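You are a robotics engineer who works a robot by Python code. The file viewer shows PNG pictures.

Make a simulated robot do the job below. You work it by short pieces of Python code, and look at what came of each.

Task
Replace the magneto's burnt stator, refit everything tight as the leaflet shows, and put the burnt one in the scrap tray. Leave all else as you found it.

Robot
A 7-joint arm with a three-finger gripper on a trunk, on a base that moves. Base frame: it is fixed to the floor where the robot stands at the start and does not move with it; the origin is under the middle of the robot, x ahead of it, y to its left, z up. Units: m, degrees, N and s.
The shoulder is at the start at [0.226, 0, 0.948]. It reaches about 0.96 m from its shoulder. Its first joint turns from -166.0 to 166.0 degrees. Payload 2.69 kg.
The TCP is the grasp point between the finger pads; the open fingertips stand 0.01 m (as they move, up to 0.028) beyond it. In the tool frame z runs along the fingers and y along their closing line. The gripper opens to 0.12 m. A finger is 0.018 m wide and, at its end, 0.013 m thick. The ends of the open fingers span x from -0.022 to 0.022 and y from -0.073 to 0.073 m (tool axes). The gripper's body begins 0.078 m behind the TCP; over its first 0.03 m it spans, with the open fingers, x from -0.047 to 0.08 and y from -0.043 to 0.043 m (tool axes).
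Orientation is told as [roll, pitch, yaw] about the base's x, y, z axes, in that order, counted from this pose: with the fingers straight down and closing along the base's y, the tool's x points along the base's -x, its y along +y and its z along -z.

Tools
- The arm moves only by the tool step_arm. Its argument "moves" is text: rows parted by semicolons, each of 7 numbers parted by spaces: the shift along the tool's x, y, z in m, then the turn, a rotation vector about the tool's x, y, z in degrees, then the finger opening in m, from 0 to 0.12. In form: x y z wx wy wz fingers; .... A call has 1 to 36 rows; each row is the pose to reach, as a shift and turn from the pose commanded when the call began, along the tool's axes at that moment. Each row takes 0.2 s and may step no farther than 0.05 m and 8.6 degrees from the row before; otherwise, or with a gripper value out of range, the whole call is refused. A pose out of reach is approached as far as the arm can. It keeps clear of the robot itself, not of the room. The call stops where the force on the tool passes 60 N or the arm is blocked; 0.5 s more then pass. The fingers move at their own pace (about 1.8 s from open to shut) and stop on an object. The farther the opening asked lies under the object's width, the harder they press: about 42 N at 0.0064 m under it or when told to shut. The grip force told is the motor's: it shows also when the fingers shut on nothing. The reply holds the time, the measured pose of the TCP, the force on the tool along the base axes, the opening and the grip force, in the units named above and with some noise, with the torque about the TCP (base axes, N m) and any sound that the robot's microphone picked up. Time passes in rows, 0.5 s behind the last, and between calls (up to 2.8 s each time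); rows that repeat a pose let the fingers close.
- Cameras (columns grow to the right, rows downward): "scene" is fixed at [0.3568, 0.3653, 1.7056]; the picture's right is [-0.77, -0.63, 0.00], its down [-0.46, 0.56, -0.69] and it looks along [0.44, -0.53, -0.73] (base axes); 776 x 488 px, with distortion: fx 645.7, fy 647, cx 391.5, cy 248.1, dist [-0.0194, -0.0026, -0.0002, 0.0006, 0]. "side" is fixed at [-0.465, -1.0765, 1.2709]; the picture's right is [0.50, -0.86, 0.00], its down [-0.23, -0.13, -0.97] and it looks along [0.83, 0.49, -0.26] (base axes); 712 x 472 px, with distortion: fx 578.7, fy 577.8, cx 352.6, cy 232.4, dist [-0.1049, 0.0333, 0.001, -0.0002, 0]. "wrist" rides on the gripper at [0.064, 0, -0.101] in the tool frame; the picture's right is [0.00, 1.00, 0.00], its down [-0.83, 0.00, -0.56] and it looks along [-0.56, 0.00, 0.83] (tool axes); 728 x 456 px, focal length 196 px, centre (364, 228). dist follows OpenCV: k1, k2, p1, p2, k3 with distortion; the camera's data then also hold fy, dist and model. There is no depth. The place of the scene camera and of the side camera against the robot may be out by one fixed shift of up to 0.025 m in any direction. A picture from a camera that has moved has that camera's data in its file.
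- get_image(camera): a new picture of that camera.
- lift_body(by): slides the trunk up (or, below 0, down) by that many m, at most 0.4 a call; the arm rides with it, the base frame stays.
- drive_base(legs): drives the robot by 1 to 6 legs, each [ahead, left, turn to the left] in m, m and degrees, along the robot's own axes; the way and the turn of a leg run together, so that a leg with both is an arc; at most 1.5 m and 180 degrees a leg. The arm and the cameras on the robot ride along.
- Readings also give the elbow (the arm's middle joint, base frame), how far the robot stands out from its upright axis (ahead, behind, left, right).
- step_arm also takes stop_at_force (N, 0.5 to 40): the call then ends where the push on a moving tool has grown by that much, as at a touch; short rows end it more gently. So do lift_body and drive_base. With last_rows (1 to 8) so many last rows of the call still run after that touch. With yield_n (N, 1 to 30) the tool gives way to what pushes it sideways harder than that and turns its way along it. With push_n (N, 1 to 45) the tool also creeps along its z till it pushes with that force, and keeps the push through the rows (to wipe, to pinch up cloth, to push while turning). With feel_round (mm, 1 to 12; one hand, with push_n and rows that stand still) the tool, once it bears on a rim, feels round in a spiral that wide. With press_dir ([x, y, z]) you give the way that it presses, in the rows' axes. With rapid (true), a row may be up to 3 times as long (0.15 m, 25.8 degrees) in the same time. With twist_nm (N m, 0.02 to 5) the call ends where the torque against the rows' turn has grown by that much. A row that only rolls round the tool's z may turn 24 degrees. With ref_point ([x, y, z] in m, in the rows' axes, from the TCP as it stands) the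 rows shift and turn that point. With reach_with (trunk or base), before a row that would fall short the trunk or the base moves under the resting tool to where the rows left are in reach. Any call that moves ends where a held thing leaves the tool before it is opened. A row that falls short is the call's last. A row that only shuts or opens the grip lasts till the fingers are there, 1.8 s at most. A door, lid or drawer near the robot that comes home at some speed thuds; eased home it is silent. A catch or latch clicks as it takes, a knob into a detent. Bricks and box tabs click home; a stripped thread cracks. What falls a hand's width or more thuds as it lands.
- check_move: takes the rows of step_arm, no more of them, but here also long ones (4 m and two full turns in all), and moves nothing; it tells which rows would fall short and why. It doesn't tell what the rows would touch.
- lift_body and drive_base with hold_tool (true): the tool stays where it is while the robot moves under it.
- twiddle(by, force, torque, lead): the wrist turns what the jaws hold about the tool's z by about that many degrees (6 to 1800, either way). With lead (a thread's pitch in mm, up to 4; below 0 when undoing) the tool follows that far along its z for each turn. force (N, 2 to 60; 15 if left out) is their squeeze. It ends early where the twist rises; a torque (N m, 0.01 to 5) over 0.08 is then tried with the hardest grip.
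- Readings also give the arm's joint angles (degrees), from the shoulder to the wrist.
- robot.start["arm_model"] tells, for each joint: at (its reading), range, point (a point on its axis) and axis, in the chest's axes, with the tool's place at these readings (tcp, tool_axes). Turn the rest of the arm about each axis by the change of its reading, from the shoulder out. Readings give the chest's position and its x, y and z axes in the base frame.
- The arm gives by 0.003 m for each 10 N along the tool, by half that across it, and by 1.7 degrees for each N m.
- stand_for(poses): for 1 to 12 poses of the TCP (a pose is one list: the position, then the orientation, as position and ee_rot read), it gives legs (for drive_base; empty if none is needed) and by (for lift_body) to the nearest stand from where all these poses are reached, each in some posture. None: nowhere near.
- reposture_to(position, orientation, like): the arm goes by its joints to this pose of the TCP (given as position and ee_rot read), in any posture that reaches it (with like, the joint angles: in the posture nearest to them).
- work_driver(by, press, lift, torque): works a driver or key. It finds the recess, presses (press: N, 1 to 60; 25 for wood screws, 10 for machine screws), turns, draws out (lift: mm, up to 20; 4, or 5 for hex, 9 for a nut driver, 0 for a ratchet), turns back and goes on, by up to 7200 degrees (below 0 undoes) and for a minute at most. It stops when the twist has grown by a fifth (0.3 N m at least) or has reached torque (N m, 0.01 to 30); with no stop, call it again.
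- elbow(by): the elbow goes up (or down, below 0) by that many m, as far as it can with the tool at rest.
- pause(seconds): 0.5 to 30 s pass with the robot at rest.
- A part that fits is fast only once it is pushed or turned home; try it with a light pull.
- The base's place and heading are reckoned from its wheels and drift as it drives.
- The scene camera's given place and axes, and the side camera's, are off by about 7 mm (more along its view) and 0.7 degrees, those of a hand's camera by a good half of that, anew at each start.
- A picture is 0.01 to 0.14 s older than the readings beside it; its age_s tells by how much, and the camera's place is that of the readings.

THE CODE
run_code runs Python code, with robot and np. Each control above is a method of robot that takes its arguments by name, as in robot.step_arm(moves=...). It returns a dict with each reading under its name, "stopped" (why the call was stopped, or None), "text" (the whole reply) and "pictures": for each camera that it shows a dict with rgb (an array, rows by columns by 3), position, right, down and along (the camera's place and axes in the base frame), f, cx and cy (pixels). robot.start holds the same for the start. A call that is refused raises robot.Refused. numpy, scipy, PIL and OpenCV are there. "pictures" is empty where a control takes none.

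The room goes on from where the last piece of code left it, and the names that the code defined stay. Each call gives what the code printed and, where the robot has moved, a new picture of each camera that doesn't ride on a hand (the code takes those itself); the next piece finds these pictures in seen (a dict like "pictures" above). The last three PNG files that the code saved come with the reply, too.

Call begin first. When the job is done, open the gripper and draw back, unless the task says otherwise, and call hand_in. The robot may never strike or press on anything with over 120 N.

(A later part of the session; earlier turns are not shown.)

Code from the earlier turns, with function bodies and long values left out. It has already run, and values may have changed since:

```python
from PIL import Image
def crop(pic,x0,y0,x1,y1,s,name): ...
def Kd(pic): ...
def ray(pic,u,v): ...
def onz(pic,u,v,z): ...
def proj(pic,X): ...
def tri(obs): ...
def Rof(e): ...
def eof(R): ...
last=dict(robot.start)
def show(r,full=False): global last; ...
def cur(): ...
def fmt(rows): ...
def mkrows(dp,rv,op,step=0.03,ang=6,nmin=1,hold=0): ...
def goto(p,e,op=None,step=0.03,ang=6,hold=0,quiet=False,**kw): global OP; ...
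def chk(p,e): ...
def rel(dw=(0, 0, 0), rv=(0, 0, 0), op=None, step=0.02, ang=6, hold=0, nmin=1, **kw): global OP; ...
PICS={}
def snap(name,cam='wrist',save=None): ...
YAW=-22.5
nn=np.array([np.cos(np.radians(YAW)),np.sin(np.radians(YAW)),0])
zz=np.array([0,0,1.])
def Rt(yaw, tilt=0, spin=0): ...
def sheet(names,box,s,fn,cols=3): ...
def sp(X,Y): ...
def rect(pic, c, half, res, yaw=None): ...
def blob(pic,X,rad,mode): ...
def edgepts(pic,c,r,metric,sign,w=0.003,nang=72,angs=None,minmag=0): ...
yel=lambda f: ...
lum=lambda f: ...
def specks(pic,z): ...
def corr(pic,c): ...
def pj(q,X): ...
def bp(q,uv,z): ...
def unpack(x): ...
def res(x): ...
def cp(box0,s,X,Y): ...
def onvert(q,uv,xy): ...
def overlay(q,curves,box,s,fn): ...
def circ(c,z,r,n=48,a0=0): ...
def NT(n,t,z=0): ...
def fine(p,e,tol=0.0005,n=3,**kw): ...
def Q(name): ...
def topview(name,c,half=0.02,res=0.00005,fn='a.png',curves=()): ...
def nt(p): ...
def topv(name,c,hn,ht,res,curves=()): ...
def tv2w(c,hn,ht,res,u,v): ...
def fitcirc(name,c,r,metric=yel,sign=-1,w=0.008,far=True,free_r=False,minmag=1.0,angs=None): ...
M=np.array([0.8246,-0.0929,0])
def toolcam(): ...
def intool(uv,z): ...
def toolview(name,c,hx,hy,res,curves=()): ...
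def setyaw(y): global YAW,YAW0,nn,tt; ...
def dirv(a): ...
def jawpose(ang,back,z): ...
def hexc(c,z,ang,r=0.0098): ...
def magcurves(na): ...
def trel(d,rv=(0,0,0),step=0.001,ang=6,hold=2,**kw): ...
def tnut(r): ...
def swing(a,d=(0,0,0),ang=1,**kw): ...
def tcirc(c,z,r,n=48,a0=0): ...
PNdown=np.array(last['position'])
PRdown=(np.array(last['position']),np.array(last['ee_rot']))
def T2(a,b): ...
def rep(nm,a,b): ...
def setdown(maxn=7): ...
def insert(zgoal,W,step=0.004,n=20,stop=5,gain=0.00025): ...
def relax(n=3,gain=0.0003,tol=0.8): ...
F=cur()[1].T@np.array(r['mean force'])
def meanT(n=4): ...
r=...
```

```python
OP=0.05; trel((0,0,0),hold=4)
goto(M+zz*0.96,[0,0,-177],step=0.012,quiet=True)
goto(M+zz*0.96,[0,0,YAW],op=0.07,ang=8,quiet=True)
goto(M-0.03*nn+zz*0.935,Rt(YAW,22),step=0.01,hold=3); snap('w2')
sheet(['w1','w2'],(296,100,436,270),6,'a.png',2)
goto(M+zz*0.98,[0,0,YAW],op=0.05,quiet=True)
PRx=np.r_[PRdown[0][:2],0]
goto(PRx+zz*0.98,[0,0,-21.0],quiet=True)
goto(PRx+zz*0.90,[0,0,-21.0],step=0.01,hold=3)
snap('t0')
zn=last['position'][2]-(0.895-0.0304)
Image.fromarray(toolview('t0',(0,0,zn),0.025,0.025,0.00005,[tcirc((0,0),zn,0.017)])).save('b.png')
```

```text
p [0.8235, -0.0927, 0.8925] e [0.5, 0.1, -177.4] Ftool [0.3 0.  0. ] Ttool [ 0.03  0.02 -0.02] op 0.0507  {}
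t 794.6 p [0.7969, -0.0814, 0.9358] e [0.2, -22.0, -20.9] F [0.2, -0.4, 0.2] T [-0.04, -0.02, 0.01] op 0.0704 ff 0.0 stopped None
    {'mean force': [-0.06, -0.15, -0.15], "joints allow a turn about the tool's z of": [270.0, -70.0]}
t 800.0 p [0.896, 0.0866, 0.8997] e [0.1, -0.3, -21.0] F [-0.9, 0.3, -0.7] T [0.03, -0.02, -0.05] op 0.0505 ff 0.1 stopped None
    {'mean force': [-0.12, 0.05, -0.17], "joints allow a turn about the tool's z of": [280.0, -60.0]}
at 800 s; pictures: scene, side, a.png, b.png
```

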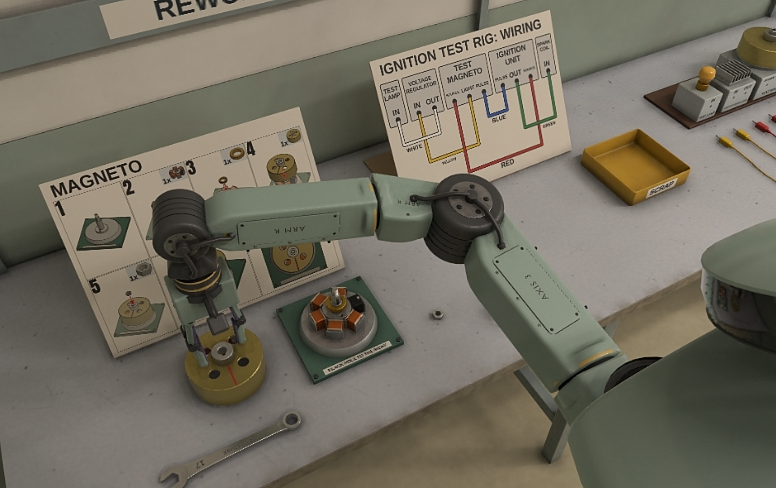

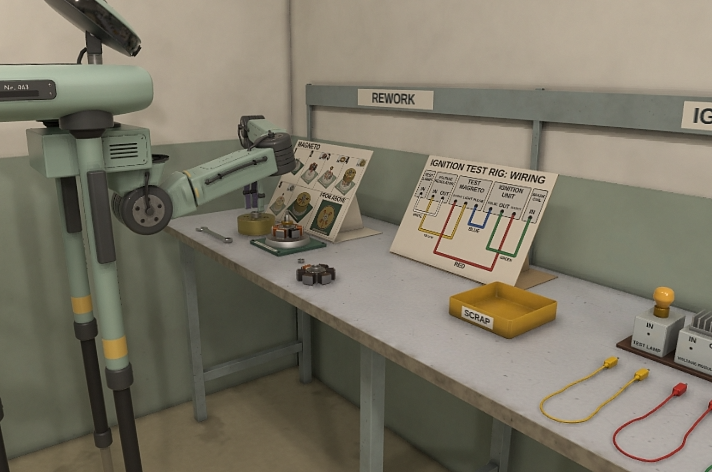

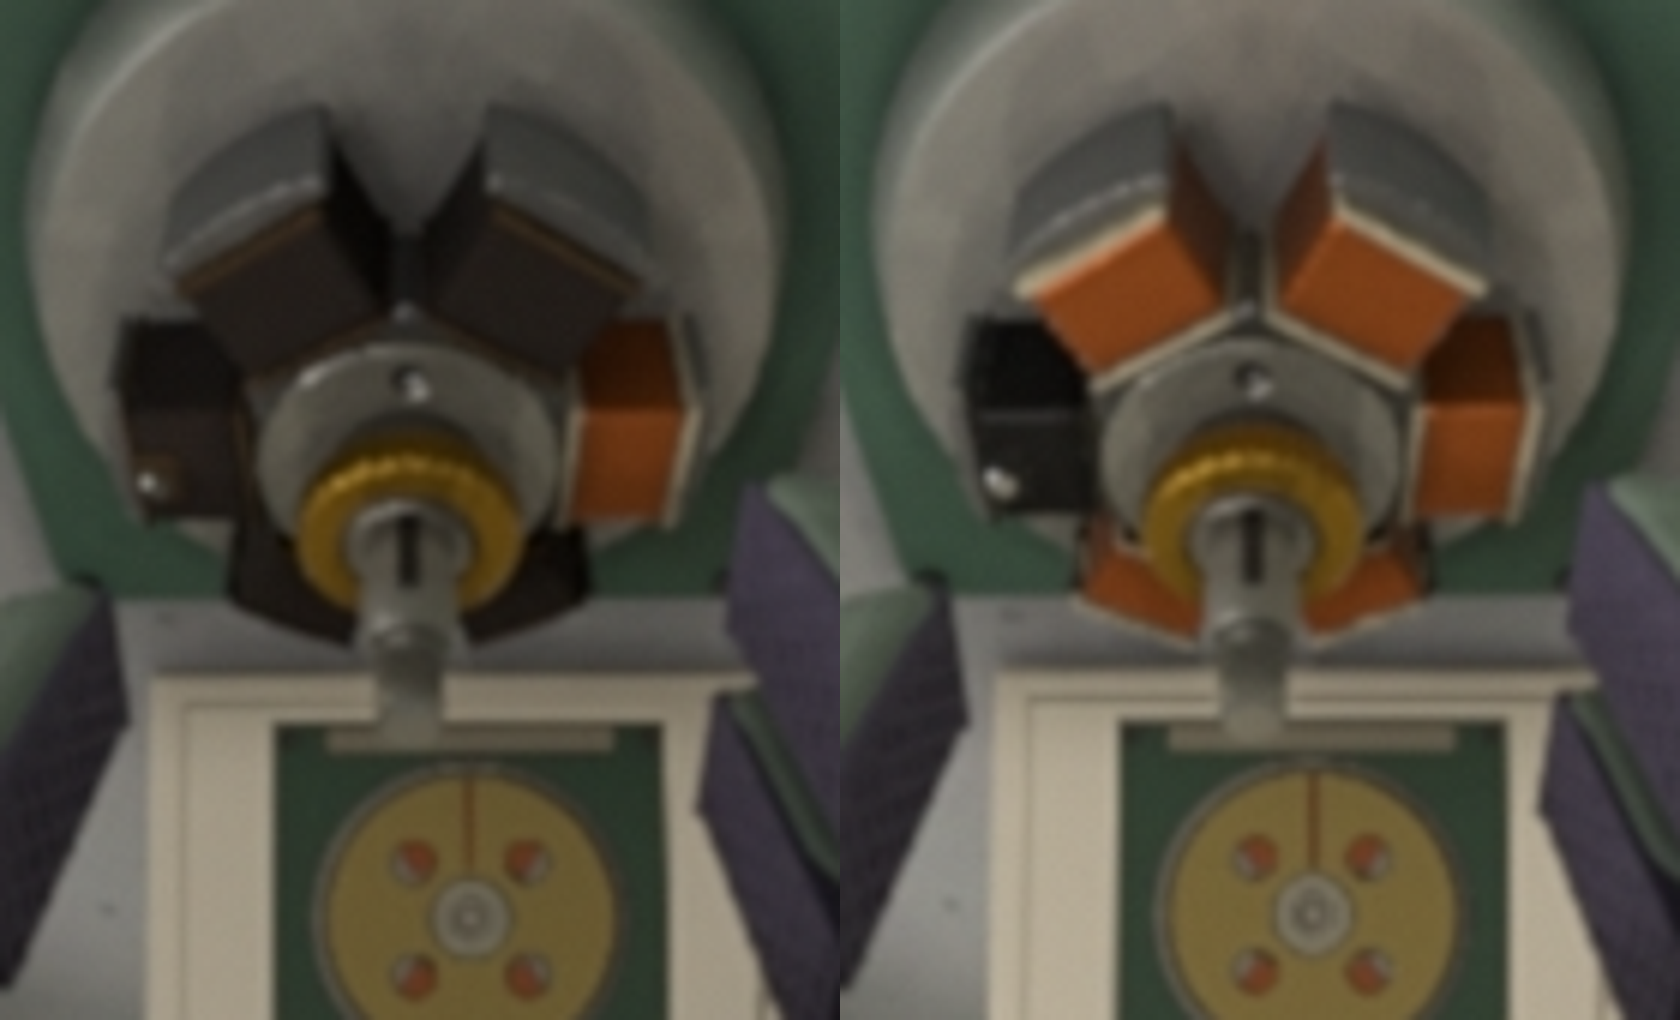

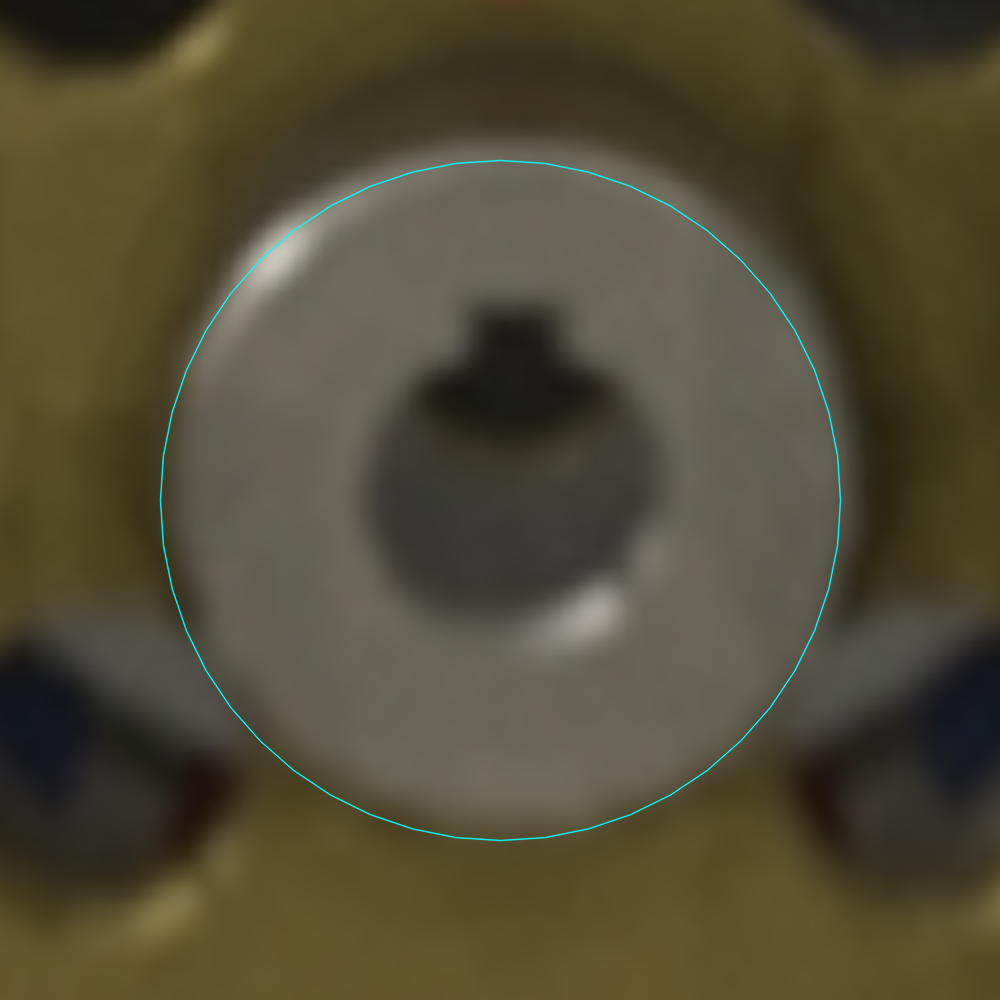

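```python
trel((0.0005,0.0007,last['position'][2]-0.8773),step=0.003,hold=3,stop_at_force=4)
OP=0.032; trel((0,0,0),hold=5)
OP=0.0; trel((0,0,0),hold=4)
print(last['position'],last['ee_rot'])
trel((0,0,-0.015),step=0.002,hold=2)
trel((0,0,-0.12),step=0.012,hold=2)
MRo=np.array([0.8245,-0.0929,0])
goto(MRo+zz*1.008,[-0.1,0,-21.2],step=0.015,hold=3)
snap('t1')
sheet(['rl10','t1'],(266,110,466,310),4.3,'a.png',2)
a=PICS['rl10']['rgb'].astype(np.float32); b=PICS['t1']['rgb'].astype(np.float32)
crop(np.clip(128+2*(b/b[150:280,300:430].mean()*a[150:280,300:430].mean()-a),0,255),266,110,466,310,4.3,'b.png')
```

```text
p [0.8956, 0.0872, 0.877] e [0.2, -0.3, -20.9] Ftool [-0.  -0.   0.3] Ttool [ 0.02 -0.02 -0.01] op 0.0505  {}
p [0.8955, 0.0868, 0.8771] e [0.0, -0.2, -20.9] Ftool [ 0.6 -1.  -0.2] Ttool [0.04 0.   0.01] op 0.0332  {}
p [0.8956, 0.0868, 0.8771] e [-0.1, -0.1, -20.9] Ftool [ 1.2 -2.2 -0.2] Ttool [-0.03  0.04  0.05] op 0.0332  {}
[0.8956, 0.0868, 0.8771] [-0.1, -0.1, -20.9]
p [0.8949, 0.0857, 0.8918] e [0.0, -0.2, -20.9] Ftool [ 0.1  0.1 10.9] Ttool [ 0.01 -0.03 -0.  ] op 0.0332  {}
p [0.8964, 0.0876, 1.0116] e [0.0, -0.1, -20.9] Ftool [ 0.2 -0.1 11. ] Ttool [-0.03  0.01  0.03] op 0.0332  {}
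t 814.4 p [0.8234, -0.0928, 1.0071] e [0.1, -0.3, -21.4] F [-0.3, -0.1, -10.2] T [0.0, 0.01, 0.0] op 0.0332 ff 40.7 stopped None
    {'mean force': [-0.01, -0.3, -10.79], "joints allow a turn about the tool's z of": [290.0, -60.0]}
at 814 s; pictures: scene, side, a.png, b.png
```

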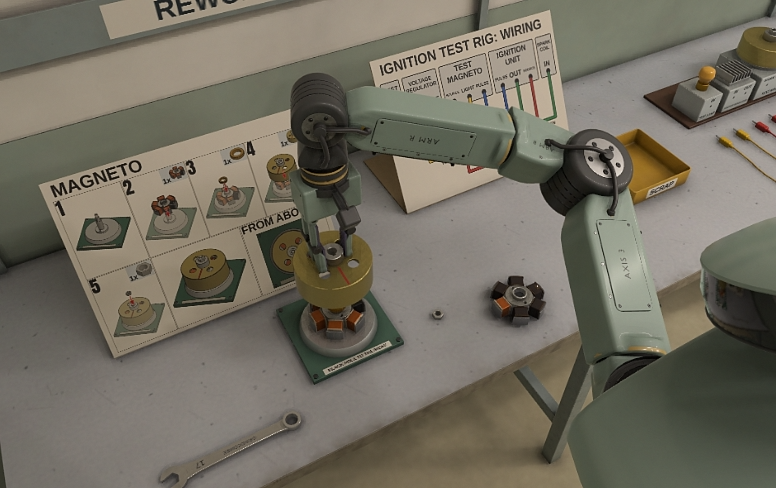

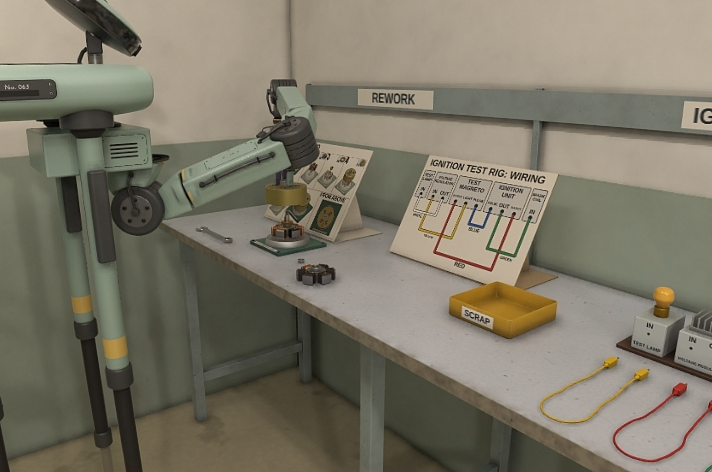

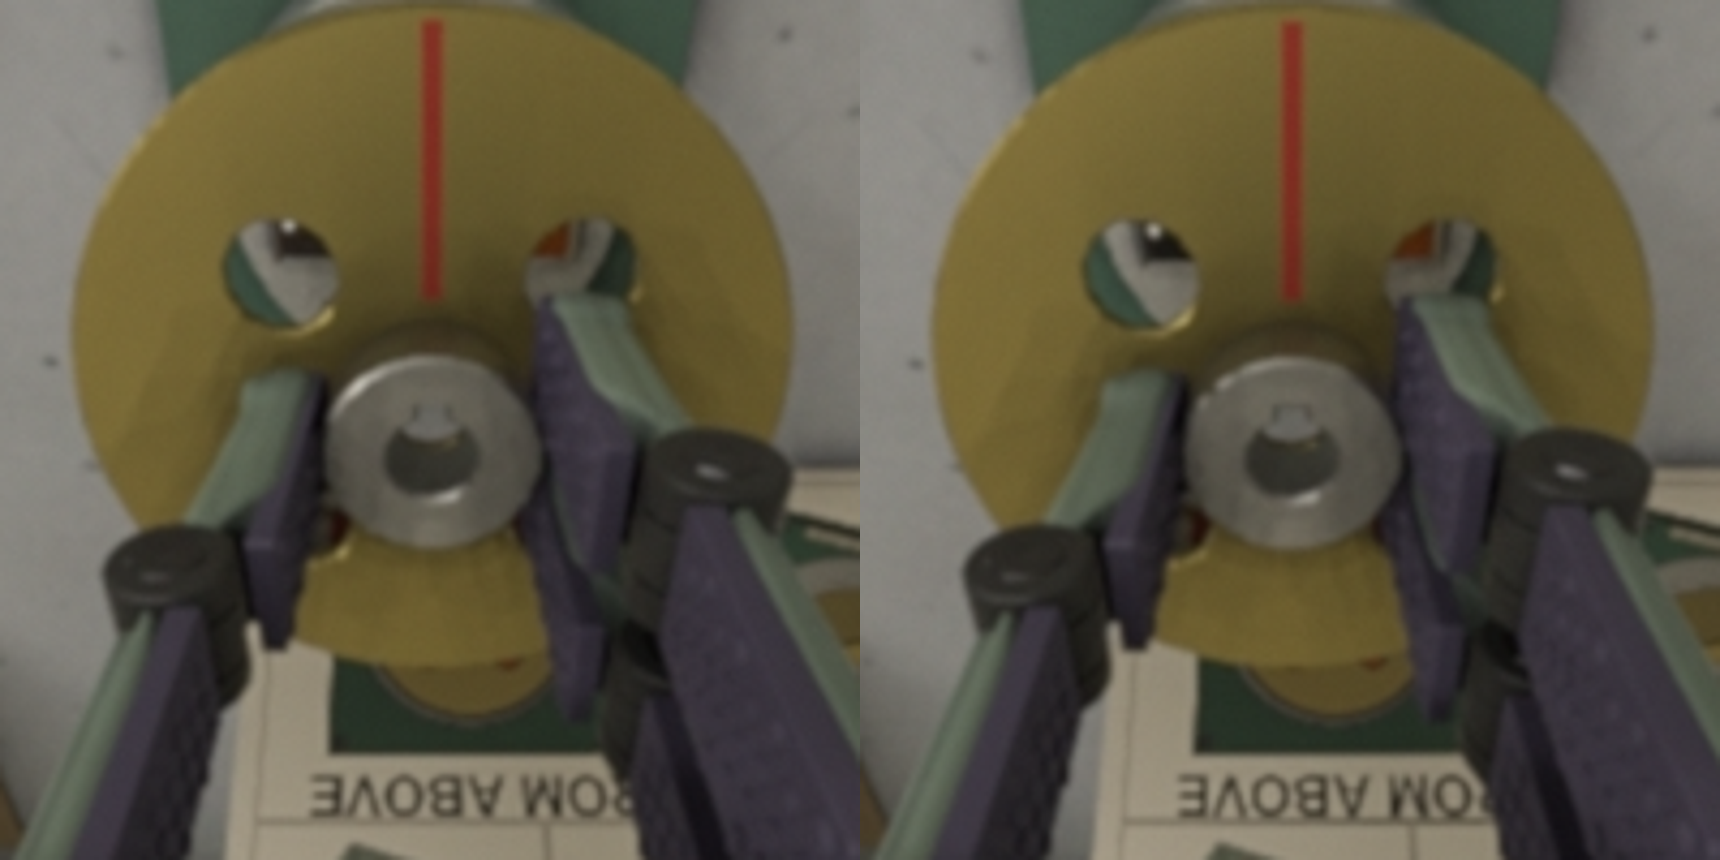

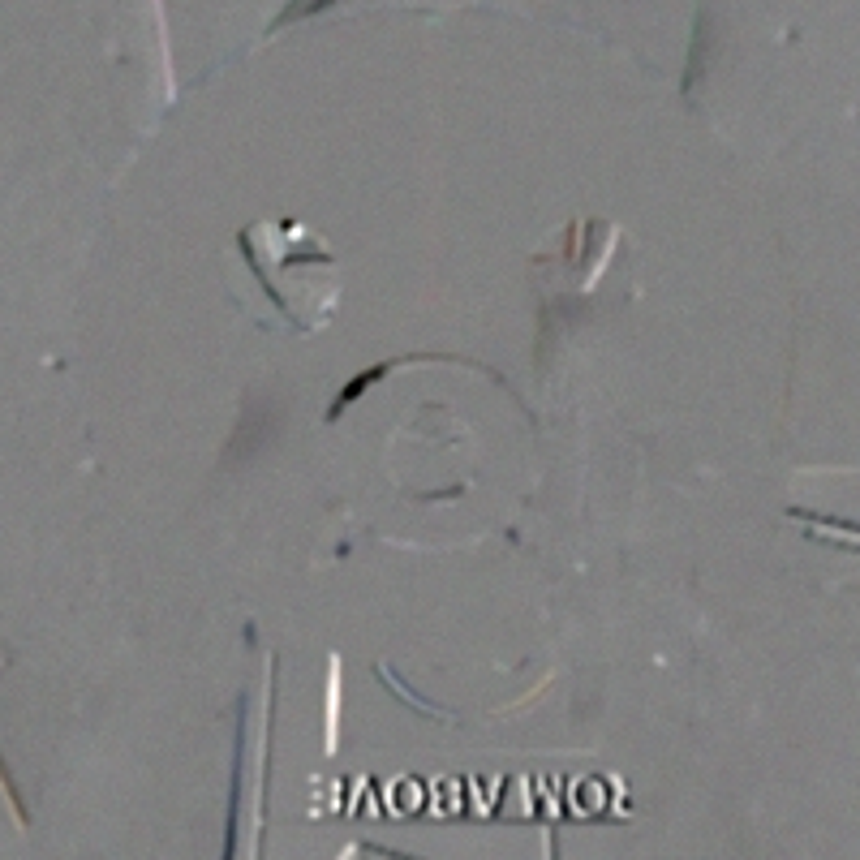

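```python
goto(MRo+zz*0.957,[-0.1,0,-21.2],step=0.004,hold=2,stop_at_force=5)
fine(MRo+zz*0.957,[-0.1,0,-21.2],tol=0.0007,stop_at_force=5)
goto(MRo+zz*0.9375,[-0.1,0,-21.2],step=0.002,hold=3,stop_at_force=5)
snap('t2')
goto(MRo+zz*0.9313,[-0.1,0,-21.2],step=0.002,hold=3,stop_at_force=5)
snap('t3')
sheet(['rl6','t2','rl5','t3'],(341,190,391,240),8,'a.png',4)
```

```text
t 817.7 p [0.8238, -0.0938, 0.9579] e [-0.1, 0.2, -21.4] F [0.0, -0.1, -11.7] T [-0.01, 0.0, 0.0] op 0.0332 ff 39.9 stopped None
    {'mean force': [0.11, -0.27, -11.14], "joints allow a turn about the tool's z of": [290.0, -60.0]}
t 820.2 p [0.8237, -0.0937, 0.9571] e [0.2, -0.1, -21.3] F [-0.9, -0.3, -10.8] T [-0.01, -0.02, -0.02] op 0.0332 ff 40.2 stopped None
    {'mean force': [0.14, -0.01, -10.95], "joints allow a turn about the tool's z of": [290.0, -60.0]}
t 823.0 p [0.825, -0.0929, 0.938] e [0.0, 0.2, -21.0] F [-0.2, -0.6, -10.5] T [0.0, -0.01, 0.0] op 0.0332 ff 40.1 stopped None
    {'mean force': [0.05, -0.02, -10.76], "joints allow a turn about the tool's z of": [290.0, -60.0]}
t 824.6 p [0.8233, -0.0934, 0.9319] e [-0.2, -0.1, -21.3] F [0.1, -0.4, -11.3] T [0.01, 0.01, -0.01] op 0.0332 ff 40.3 stopped None
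    {'mean force': [-0.13, -0.18, -11.28], "joints allow a turn about the tool's z of": [290.0, -60.0]}
at 825 s; pictures: scene, side, a.png
```

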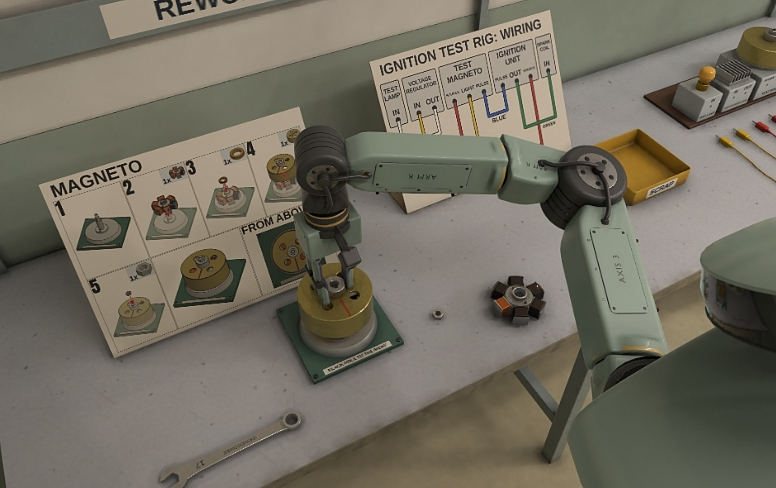

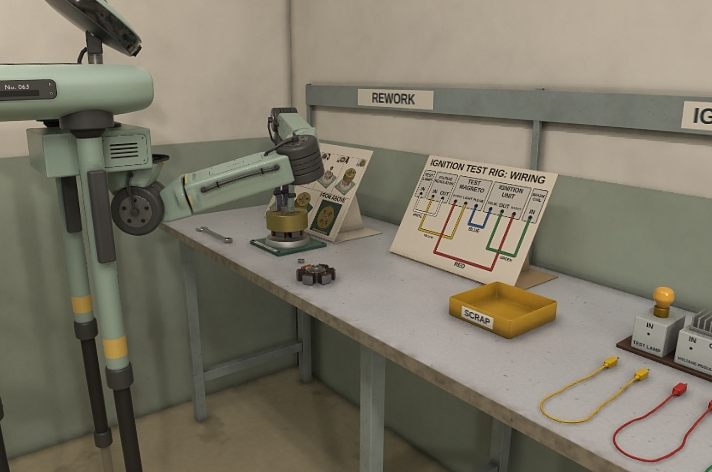

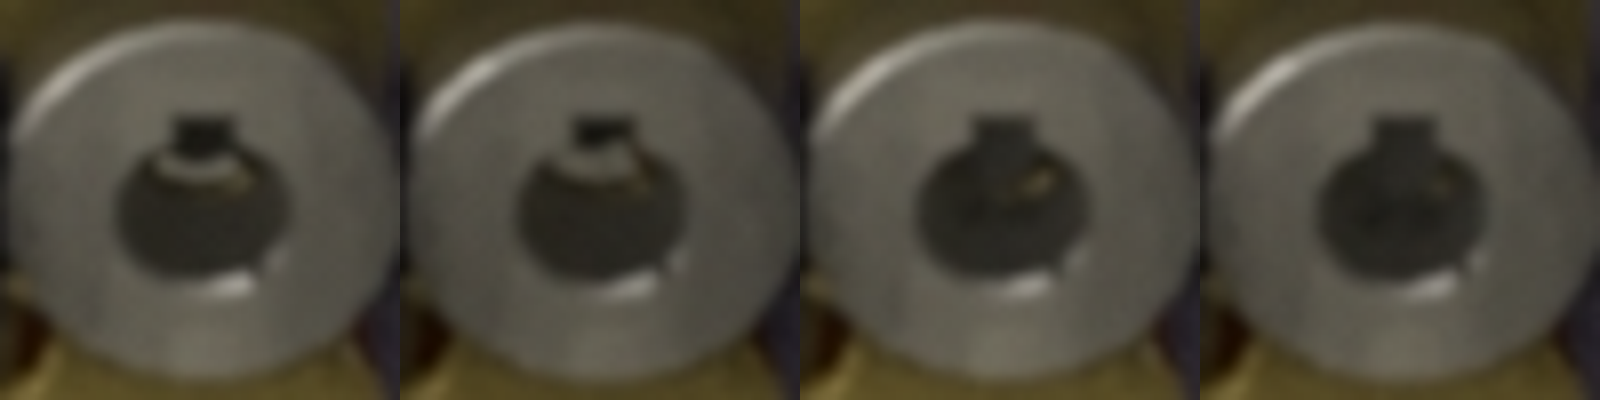

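```python
insert(0.905,10.8,step=0.003,stop=6)
snap('t4')
sheet(['v2','t4'],(326,185,406,265),9,'a.png',2)
```

```text
p [0.8243, -0.0928, 0.9288] e [-0.2, -0.1, -21.3] Ftool [ 0.2  0.3 10.8] Ttool [-0.01 -0.04 -0.01] op 0.0332  {}
p [0.8249, -0.0924, 0.9249] e [-0.2, -0.1, -21.3] Ftool [-0.2 -0.1 11. ] Ttool [-0.02  0.01  0.01] op 0.0332  {}
p [0.8247, -0.0928, 0.9218] e [-0.3, -0.1, -21.3] Ftool [-0.1 -1.6 11.2] Ttool [ 0.05 -0.01  0.01] op 0.0332  {}
p [0.8238, -0.0925, 0.9192] e [-0.4, -0.2, -21.1] Ftool [-1.3 -2.4 10.5] Ttool [ 0.11 -0.07  0.01] op 0.0332  {}
p [0.8247, -0.0926, 0.916] e [-0.3, -0.2, -21.1] Ftool [ 0.9 -0.8 10.4] Ttool [-0.    0.02 -0.  ] op 0.0332  {}
p [0.8242, -0.0936, 0.9128] e [-0.1, -0.2, -21.1] Ftool [-0.8  1.6 10.6] Ttool [-0.05 -0.01  0.02] op 0.0332  {}
p [0.8247, -0.0937, 0.9091] e [-0.3, -0.2, -21.2] Ftool [ 0.4 -0.5 10.7] Ttool [ 0.01  0.01 -0.  ] op 0.0332  {}
p [0.8244, -0.0927, 0.9069] e [-0.2, -0.3, -21.2] Ftool [-1.7  1.4 10.6] Ttool [-0.03 -0.06  0.01] op 0.0332  {}
p [0.8246, -0.0928, 0.9067] e [-0.2, -0.2, -21.1] Ftool [ 0.9 -0.4  6.3] Ttool [-0.05  0.03  0.01] op 0.0332  {}
p [0.8246, -0.0929, 0.9066] e [-0.1, -0.1, -21.2] Ftool [ 0.9 -0.9  2.7] Ttool [-0.06 -0.01 -0.01] op 0.0332  {}
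at 839 s; pictures: scene, side, a.png
```

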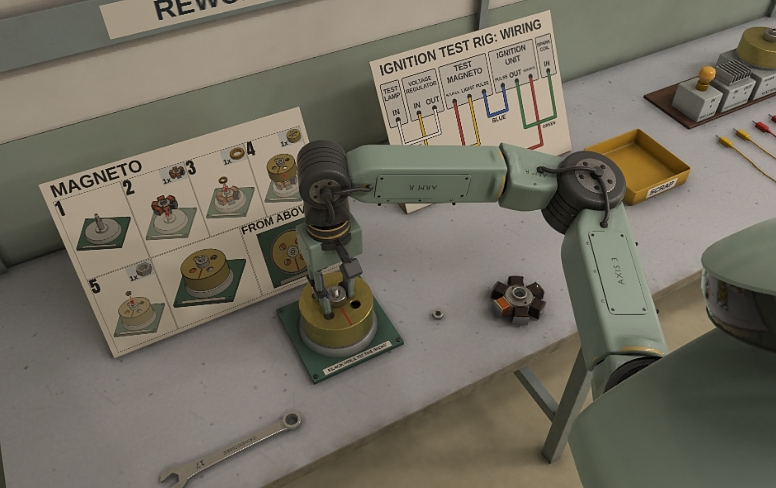

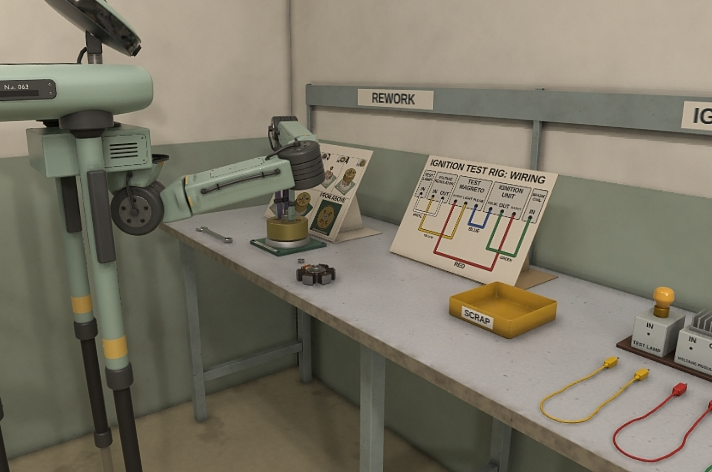

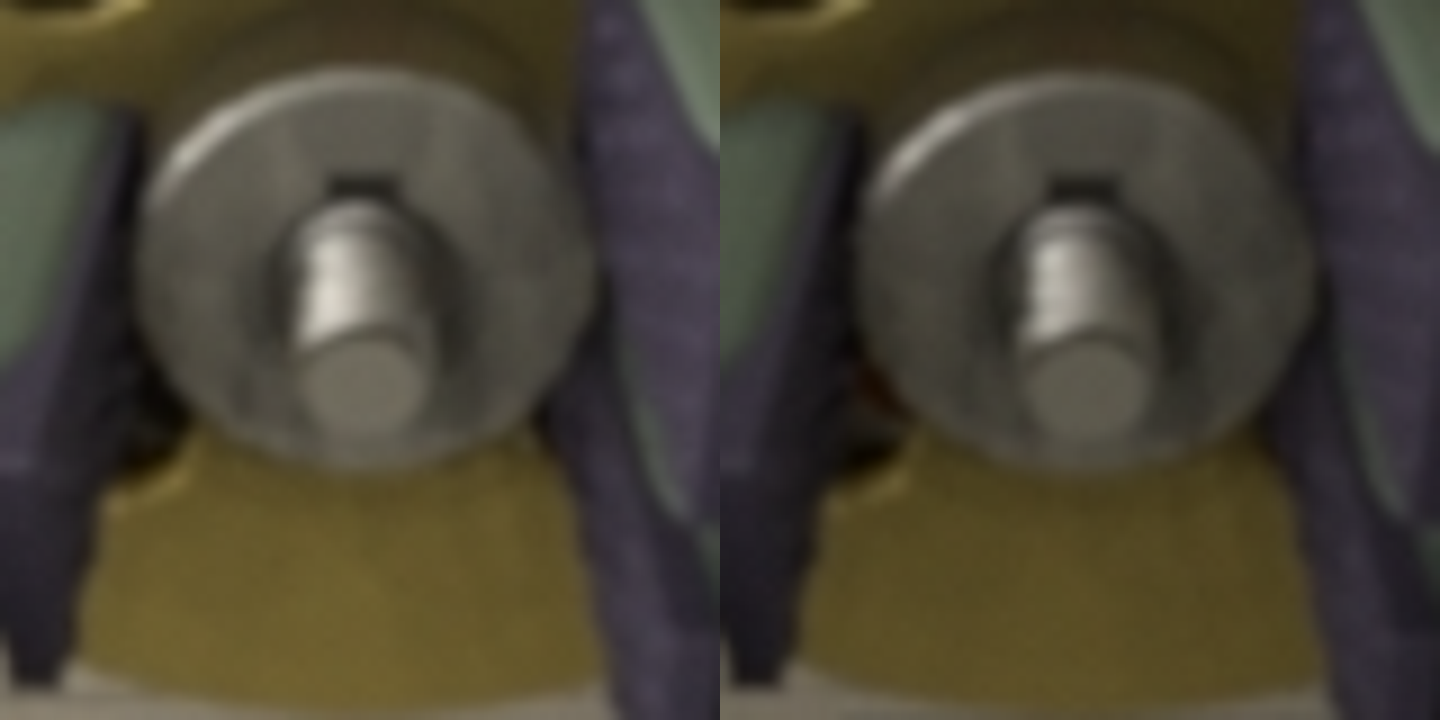

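```python
trel((0,0,0.002),hold=3)
trel((0,0,-0.001),hold=2)
OP=0.05; trel((0,0,0),hold=5)
goto(M+zz*0.97,[0,0,YAW],step=0.012,quiet=True)
PNx=np.r_[PNdown[:2],0]
goto(PNx+zz*0.97,[0,0,-21.2],op=0.03,quiet=True)
goto(PNx+zz*0.842,[0,0,-21.2],step=0.015,hold=3)
snap('q0')
zn=last['position'][2]-0.811
Image.fromarray(toolview('q0',(0,0,zn),0.02,0.02,0.00004,[tcirc((0,0),zn,0.0098,6)])).save('a.png')
```

```text
p [0.8245, -0.0928, 0.9066] e [-0.1, -0.2, -21.3] Ftool [-2.3 -2.  -2. ] Ttool [-0.03  0.   -0.01] op 0.0332  {}
p [0.8245, -0.0928, 0.9066] e [-0.1, -0.2, -21.3] Ftool [-2.3 -1.6 -1.6] Ttool [-0.01 -0.04 -0.02] op 0.0332  {}
p [0.8255, -0.0923, 0.9077] e [-0.2, -0.2, -21.1] Ftool [0.2 0.  0.9] Ttool [0.01 0.01 0.04] op 0.0498  {}
t 849.9 p [0.7112, -0.2237, 0.8412] e [-0.3, 0.3, -21.2] F [1.0, 0.2, -0.3] T [0.01, 0.01, -0.03] op 0.0301 ff 0.1 stopped None
    {'mean force': [0.01, 0.01, 0.01], "joints allow a turn about the tool's z of": [300.0, -50.0]}
at 850 s; pictures: scene, side, a.png
```

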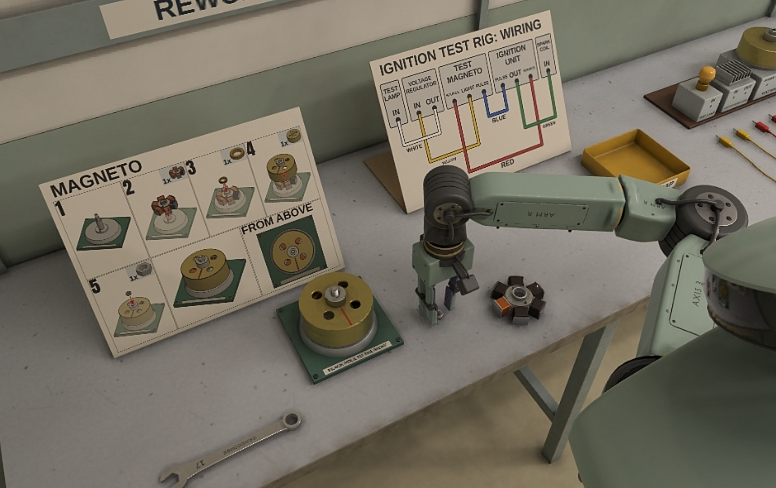

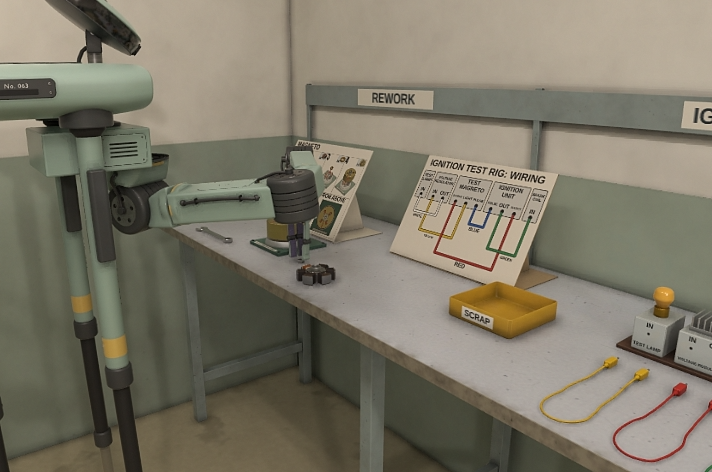

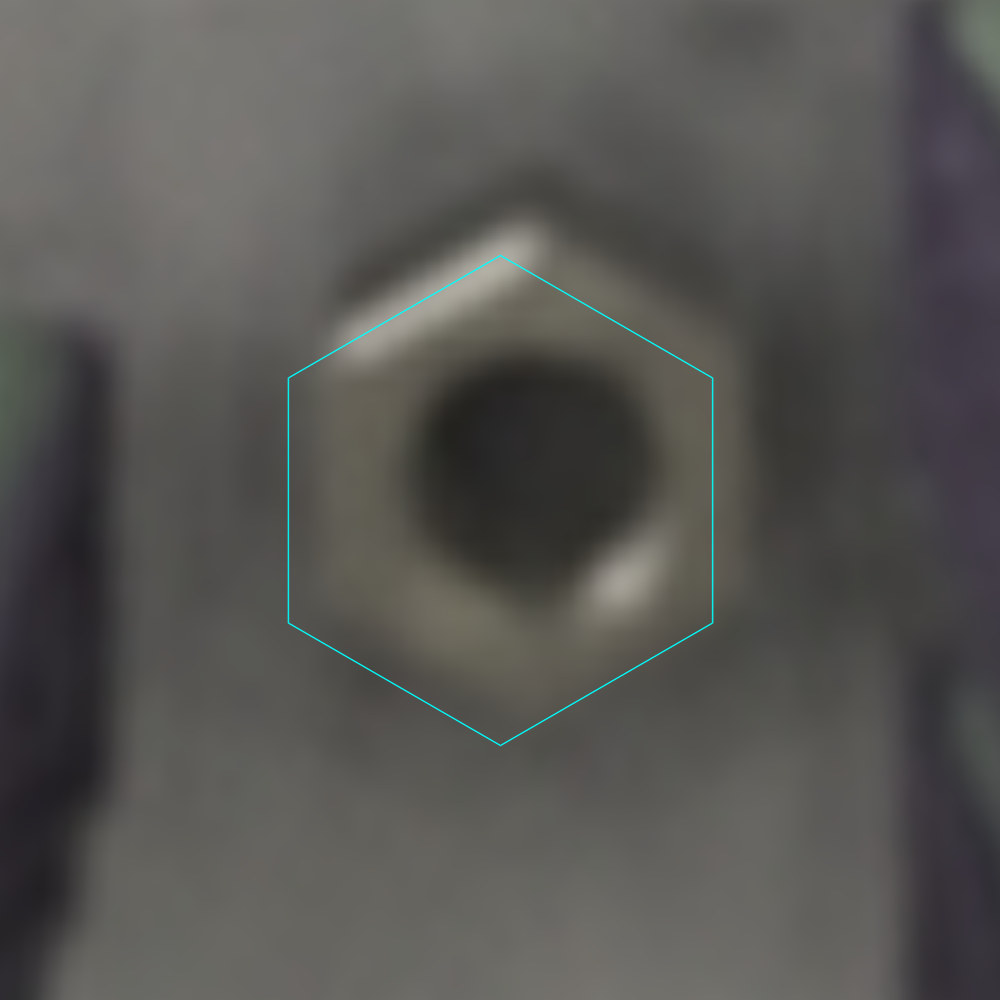

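```python
p=np.array(last['position'])+cur()[1]@np.array([0.0006,0.0011,0]); p[2]=0.830
goto(p,[0,0,-21.2],step=0.002,hold=3,stop_at_force=3)
snap('q1')
zn=last['position'][2]-0.811
Image.fromarray(np.hstack([toolview('q1',(0,0,zn),0.016,0.016,0.00004,[tcirc((0,0),zn,0.0098,6)]),toolview('u6',(0,0,0.0178),0.016,0.016,0.00004,[tcirc((0,0),0.0178,0.0098,6)])])).save('a.png')
```

```text
t 851.9 p [0.7128, -0.2232, 0.8303] e [0.0, 0.1, -21.2] F [-0.5, -0.5, 0.0] T [0.0, 0.01, 0.01] op 0.0301 ff 0.0 stopped None
    {'mean force': [-0.16, 0.11, -0.55], "joints allow a turn about the tool's z of": [290.0, -50.0]}
at 852 s; pictures: scene, side, a.png
```

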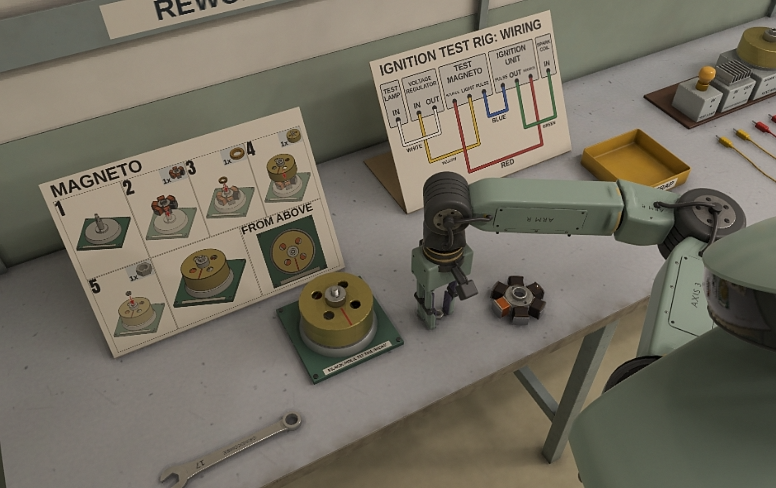

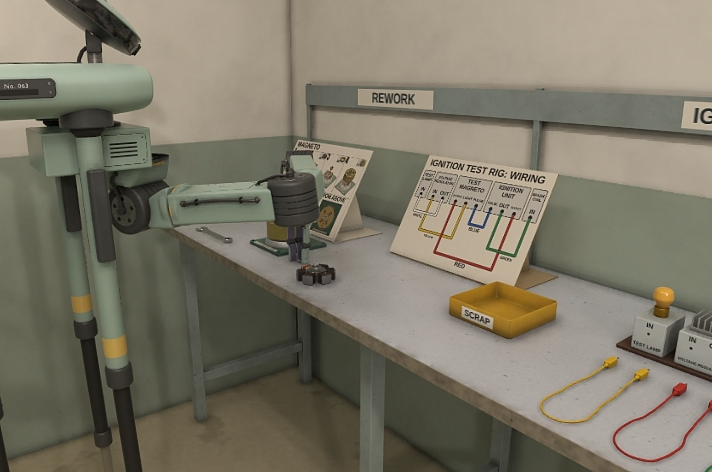

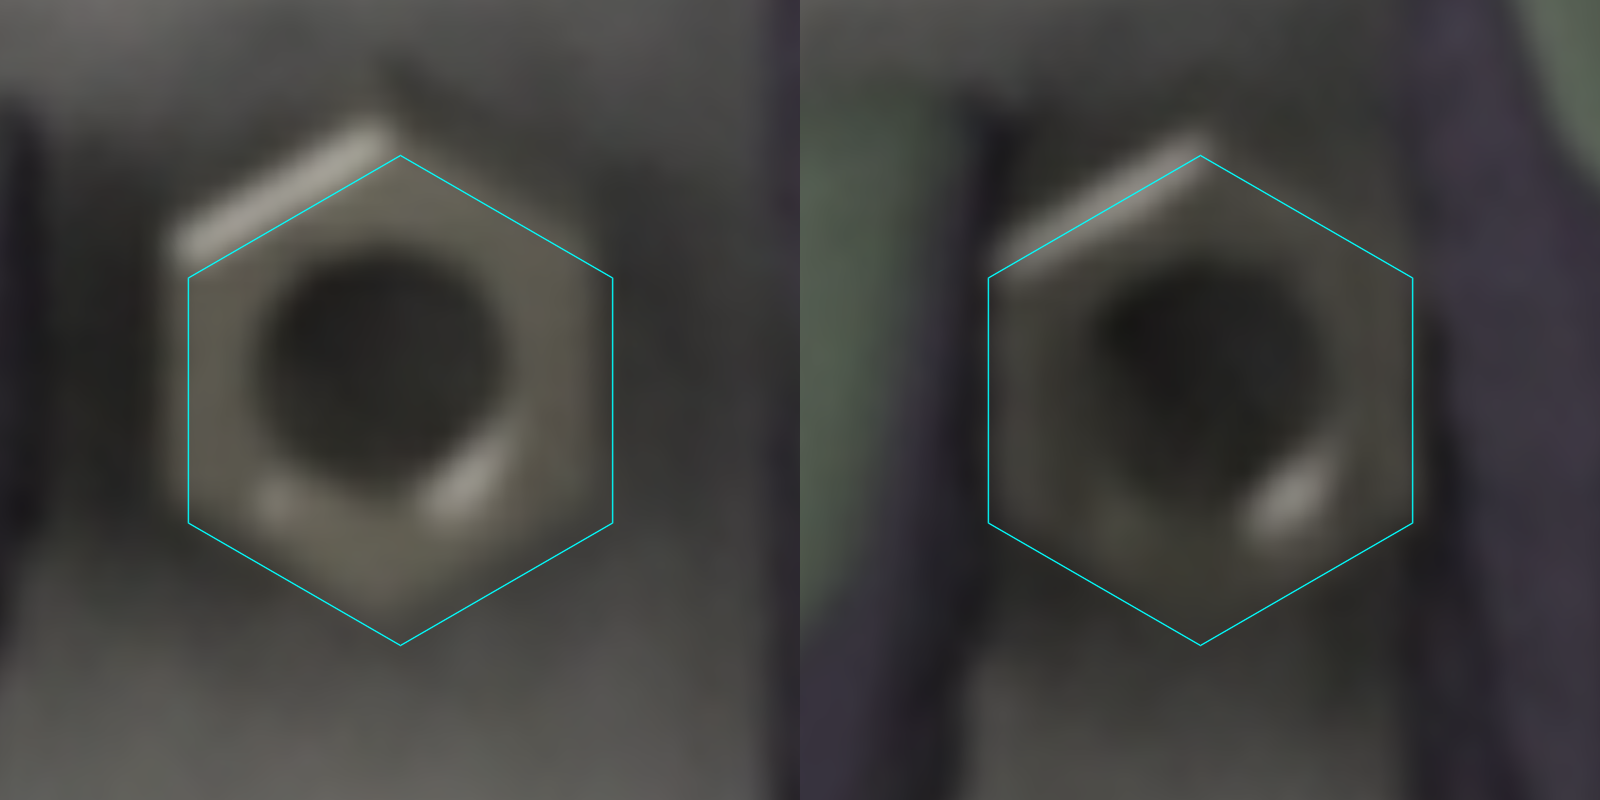

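```python
trel((0.0006,-0.0005,0.0003),hold=3)
OP=0.0148; trel((0,0,0),hold=5); print(last['finger_force'])
OP=0.0; trel((0,0,0),hold=3)
trel((0,0,-0.02),step=0.004); snap('q2')
trel((0,0,-0.12),step=0.02)
MN=np.array([0.8246,-0.0930,0])
goto(MN+zz*0.965,[0,0,-21.2],hold=2,quiet=True)
goto(MN+zz*0.9395,[0,0,-21.2],step=0.004,hold=3,stop_at_force=3)
snap('q3')
sheet(['u6','q2','q3'],(336,175,396,245),9,'a.png',3)
print(fitcirc('q3',M+0.879*zz,0.0597,w=0.004))
```

```text
p [0.7111, -0.2229, 0.831] e [0.0, 0.1, -21.2] Ftool [-0.  -0.2 -0. ] Ttool [ 0.01 -0.04 -0.02] op 0.0301  {}
p [0.711, -0.2228, 0.8311] e [-0.1, -0.4, -21.2] Ftool [ 0.  -0.1  0. ] Ttool [-0.01  0.03  0.02] op 0.0172  {}
11.6
p [0.711, -0.2228, 0.8311] e [-0.1, -0.4, -21.2] Ftool [0.2 0.2 0.1] Ttool [ 0.01 -0.01 -0.02] op 0.0172  {}
p [0.7109, -0.2236, 0.8509] e [-0.1, -0.4, -21.2] Ftool [-0.3 -0.2  0.1] Ttool [-0.01 -0.01 -0.02] op 0.0172  {}
p [0.7115, -0.2235, 0.9715] e [-0.1, -0.4, -21.2] Ftool [ 0.2 -0.4 -0.2] Ttool [-0.01 -0.04 -0.03] op 0.0172  {}
t 863.1 p [0.8261, -0.0941, 0.9382] e [-0.1, 0.3, -21.2] F [-0.2, 0.0, -1.0] T [0.01, 0.0, -0.01] op 0.0172 ff 37.2 stopped None
    {'mean force': [0.09, -0.1, -0.1], "joints allow a turn about the tool's z of": [290.0, -60.0]}
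(array([ 0.8223, -0.0921,  0.879 ]), 0.0597, 53, np.float64(0.00031969946485702755))
at 863 s; pictures: scene, side, a.png
```

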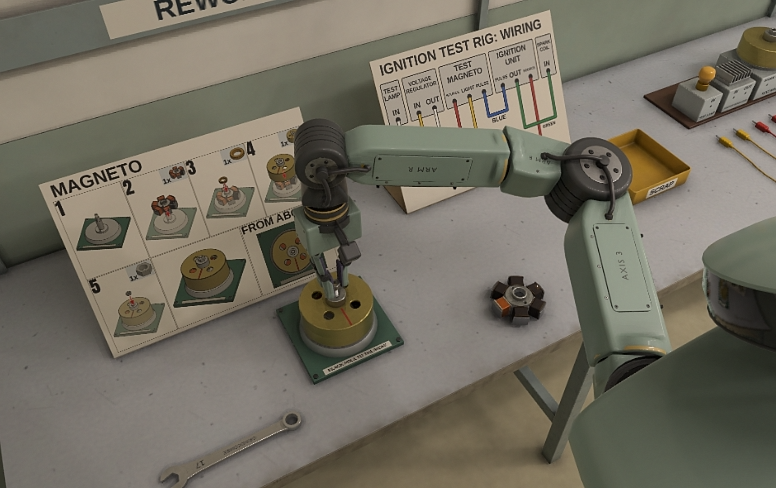

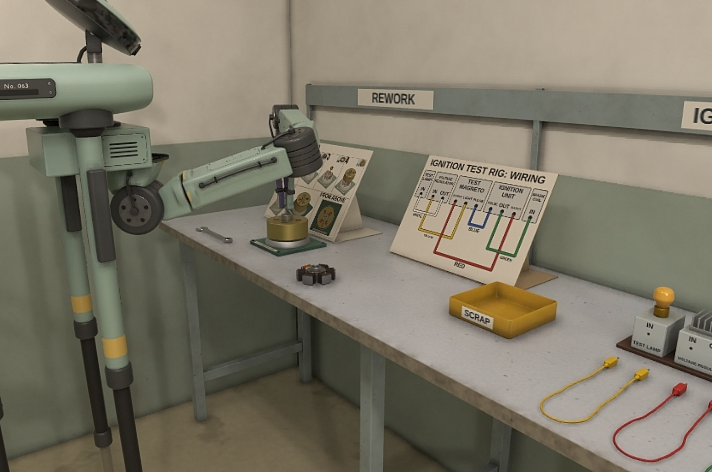

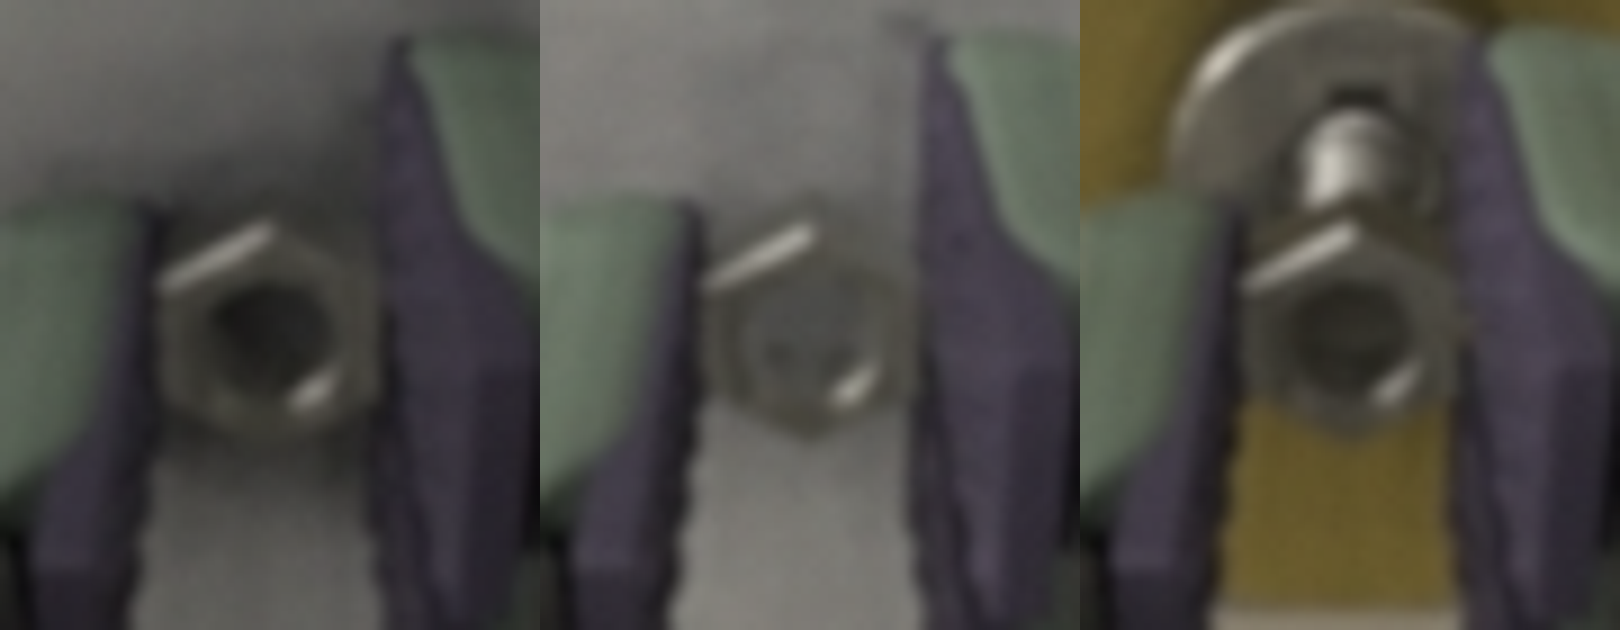

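```python
def hubview(n,fn=None):
    zn=PICS[n]['tcp'][2]-0.895
    return toolview(n,(0,0,zn),0.022,0.022,0.00005,[tcirc((0,0),zn,0.017),tcirc((0,0),zn,0.0075)])
Image.fromarray(np.hstack([hubview('q3'),hubview('u3')])).save('a.png')
print(PICS['u3']['tcp'],PICS['u3']['e'])
```

```text
[ 0.8246 -0.0929  0.9317] [-0.5  0.7 20.5]
at 863 s; pictures: a.png
```

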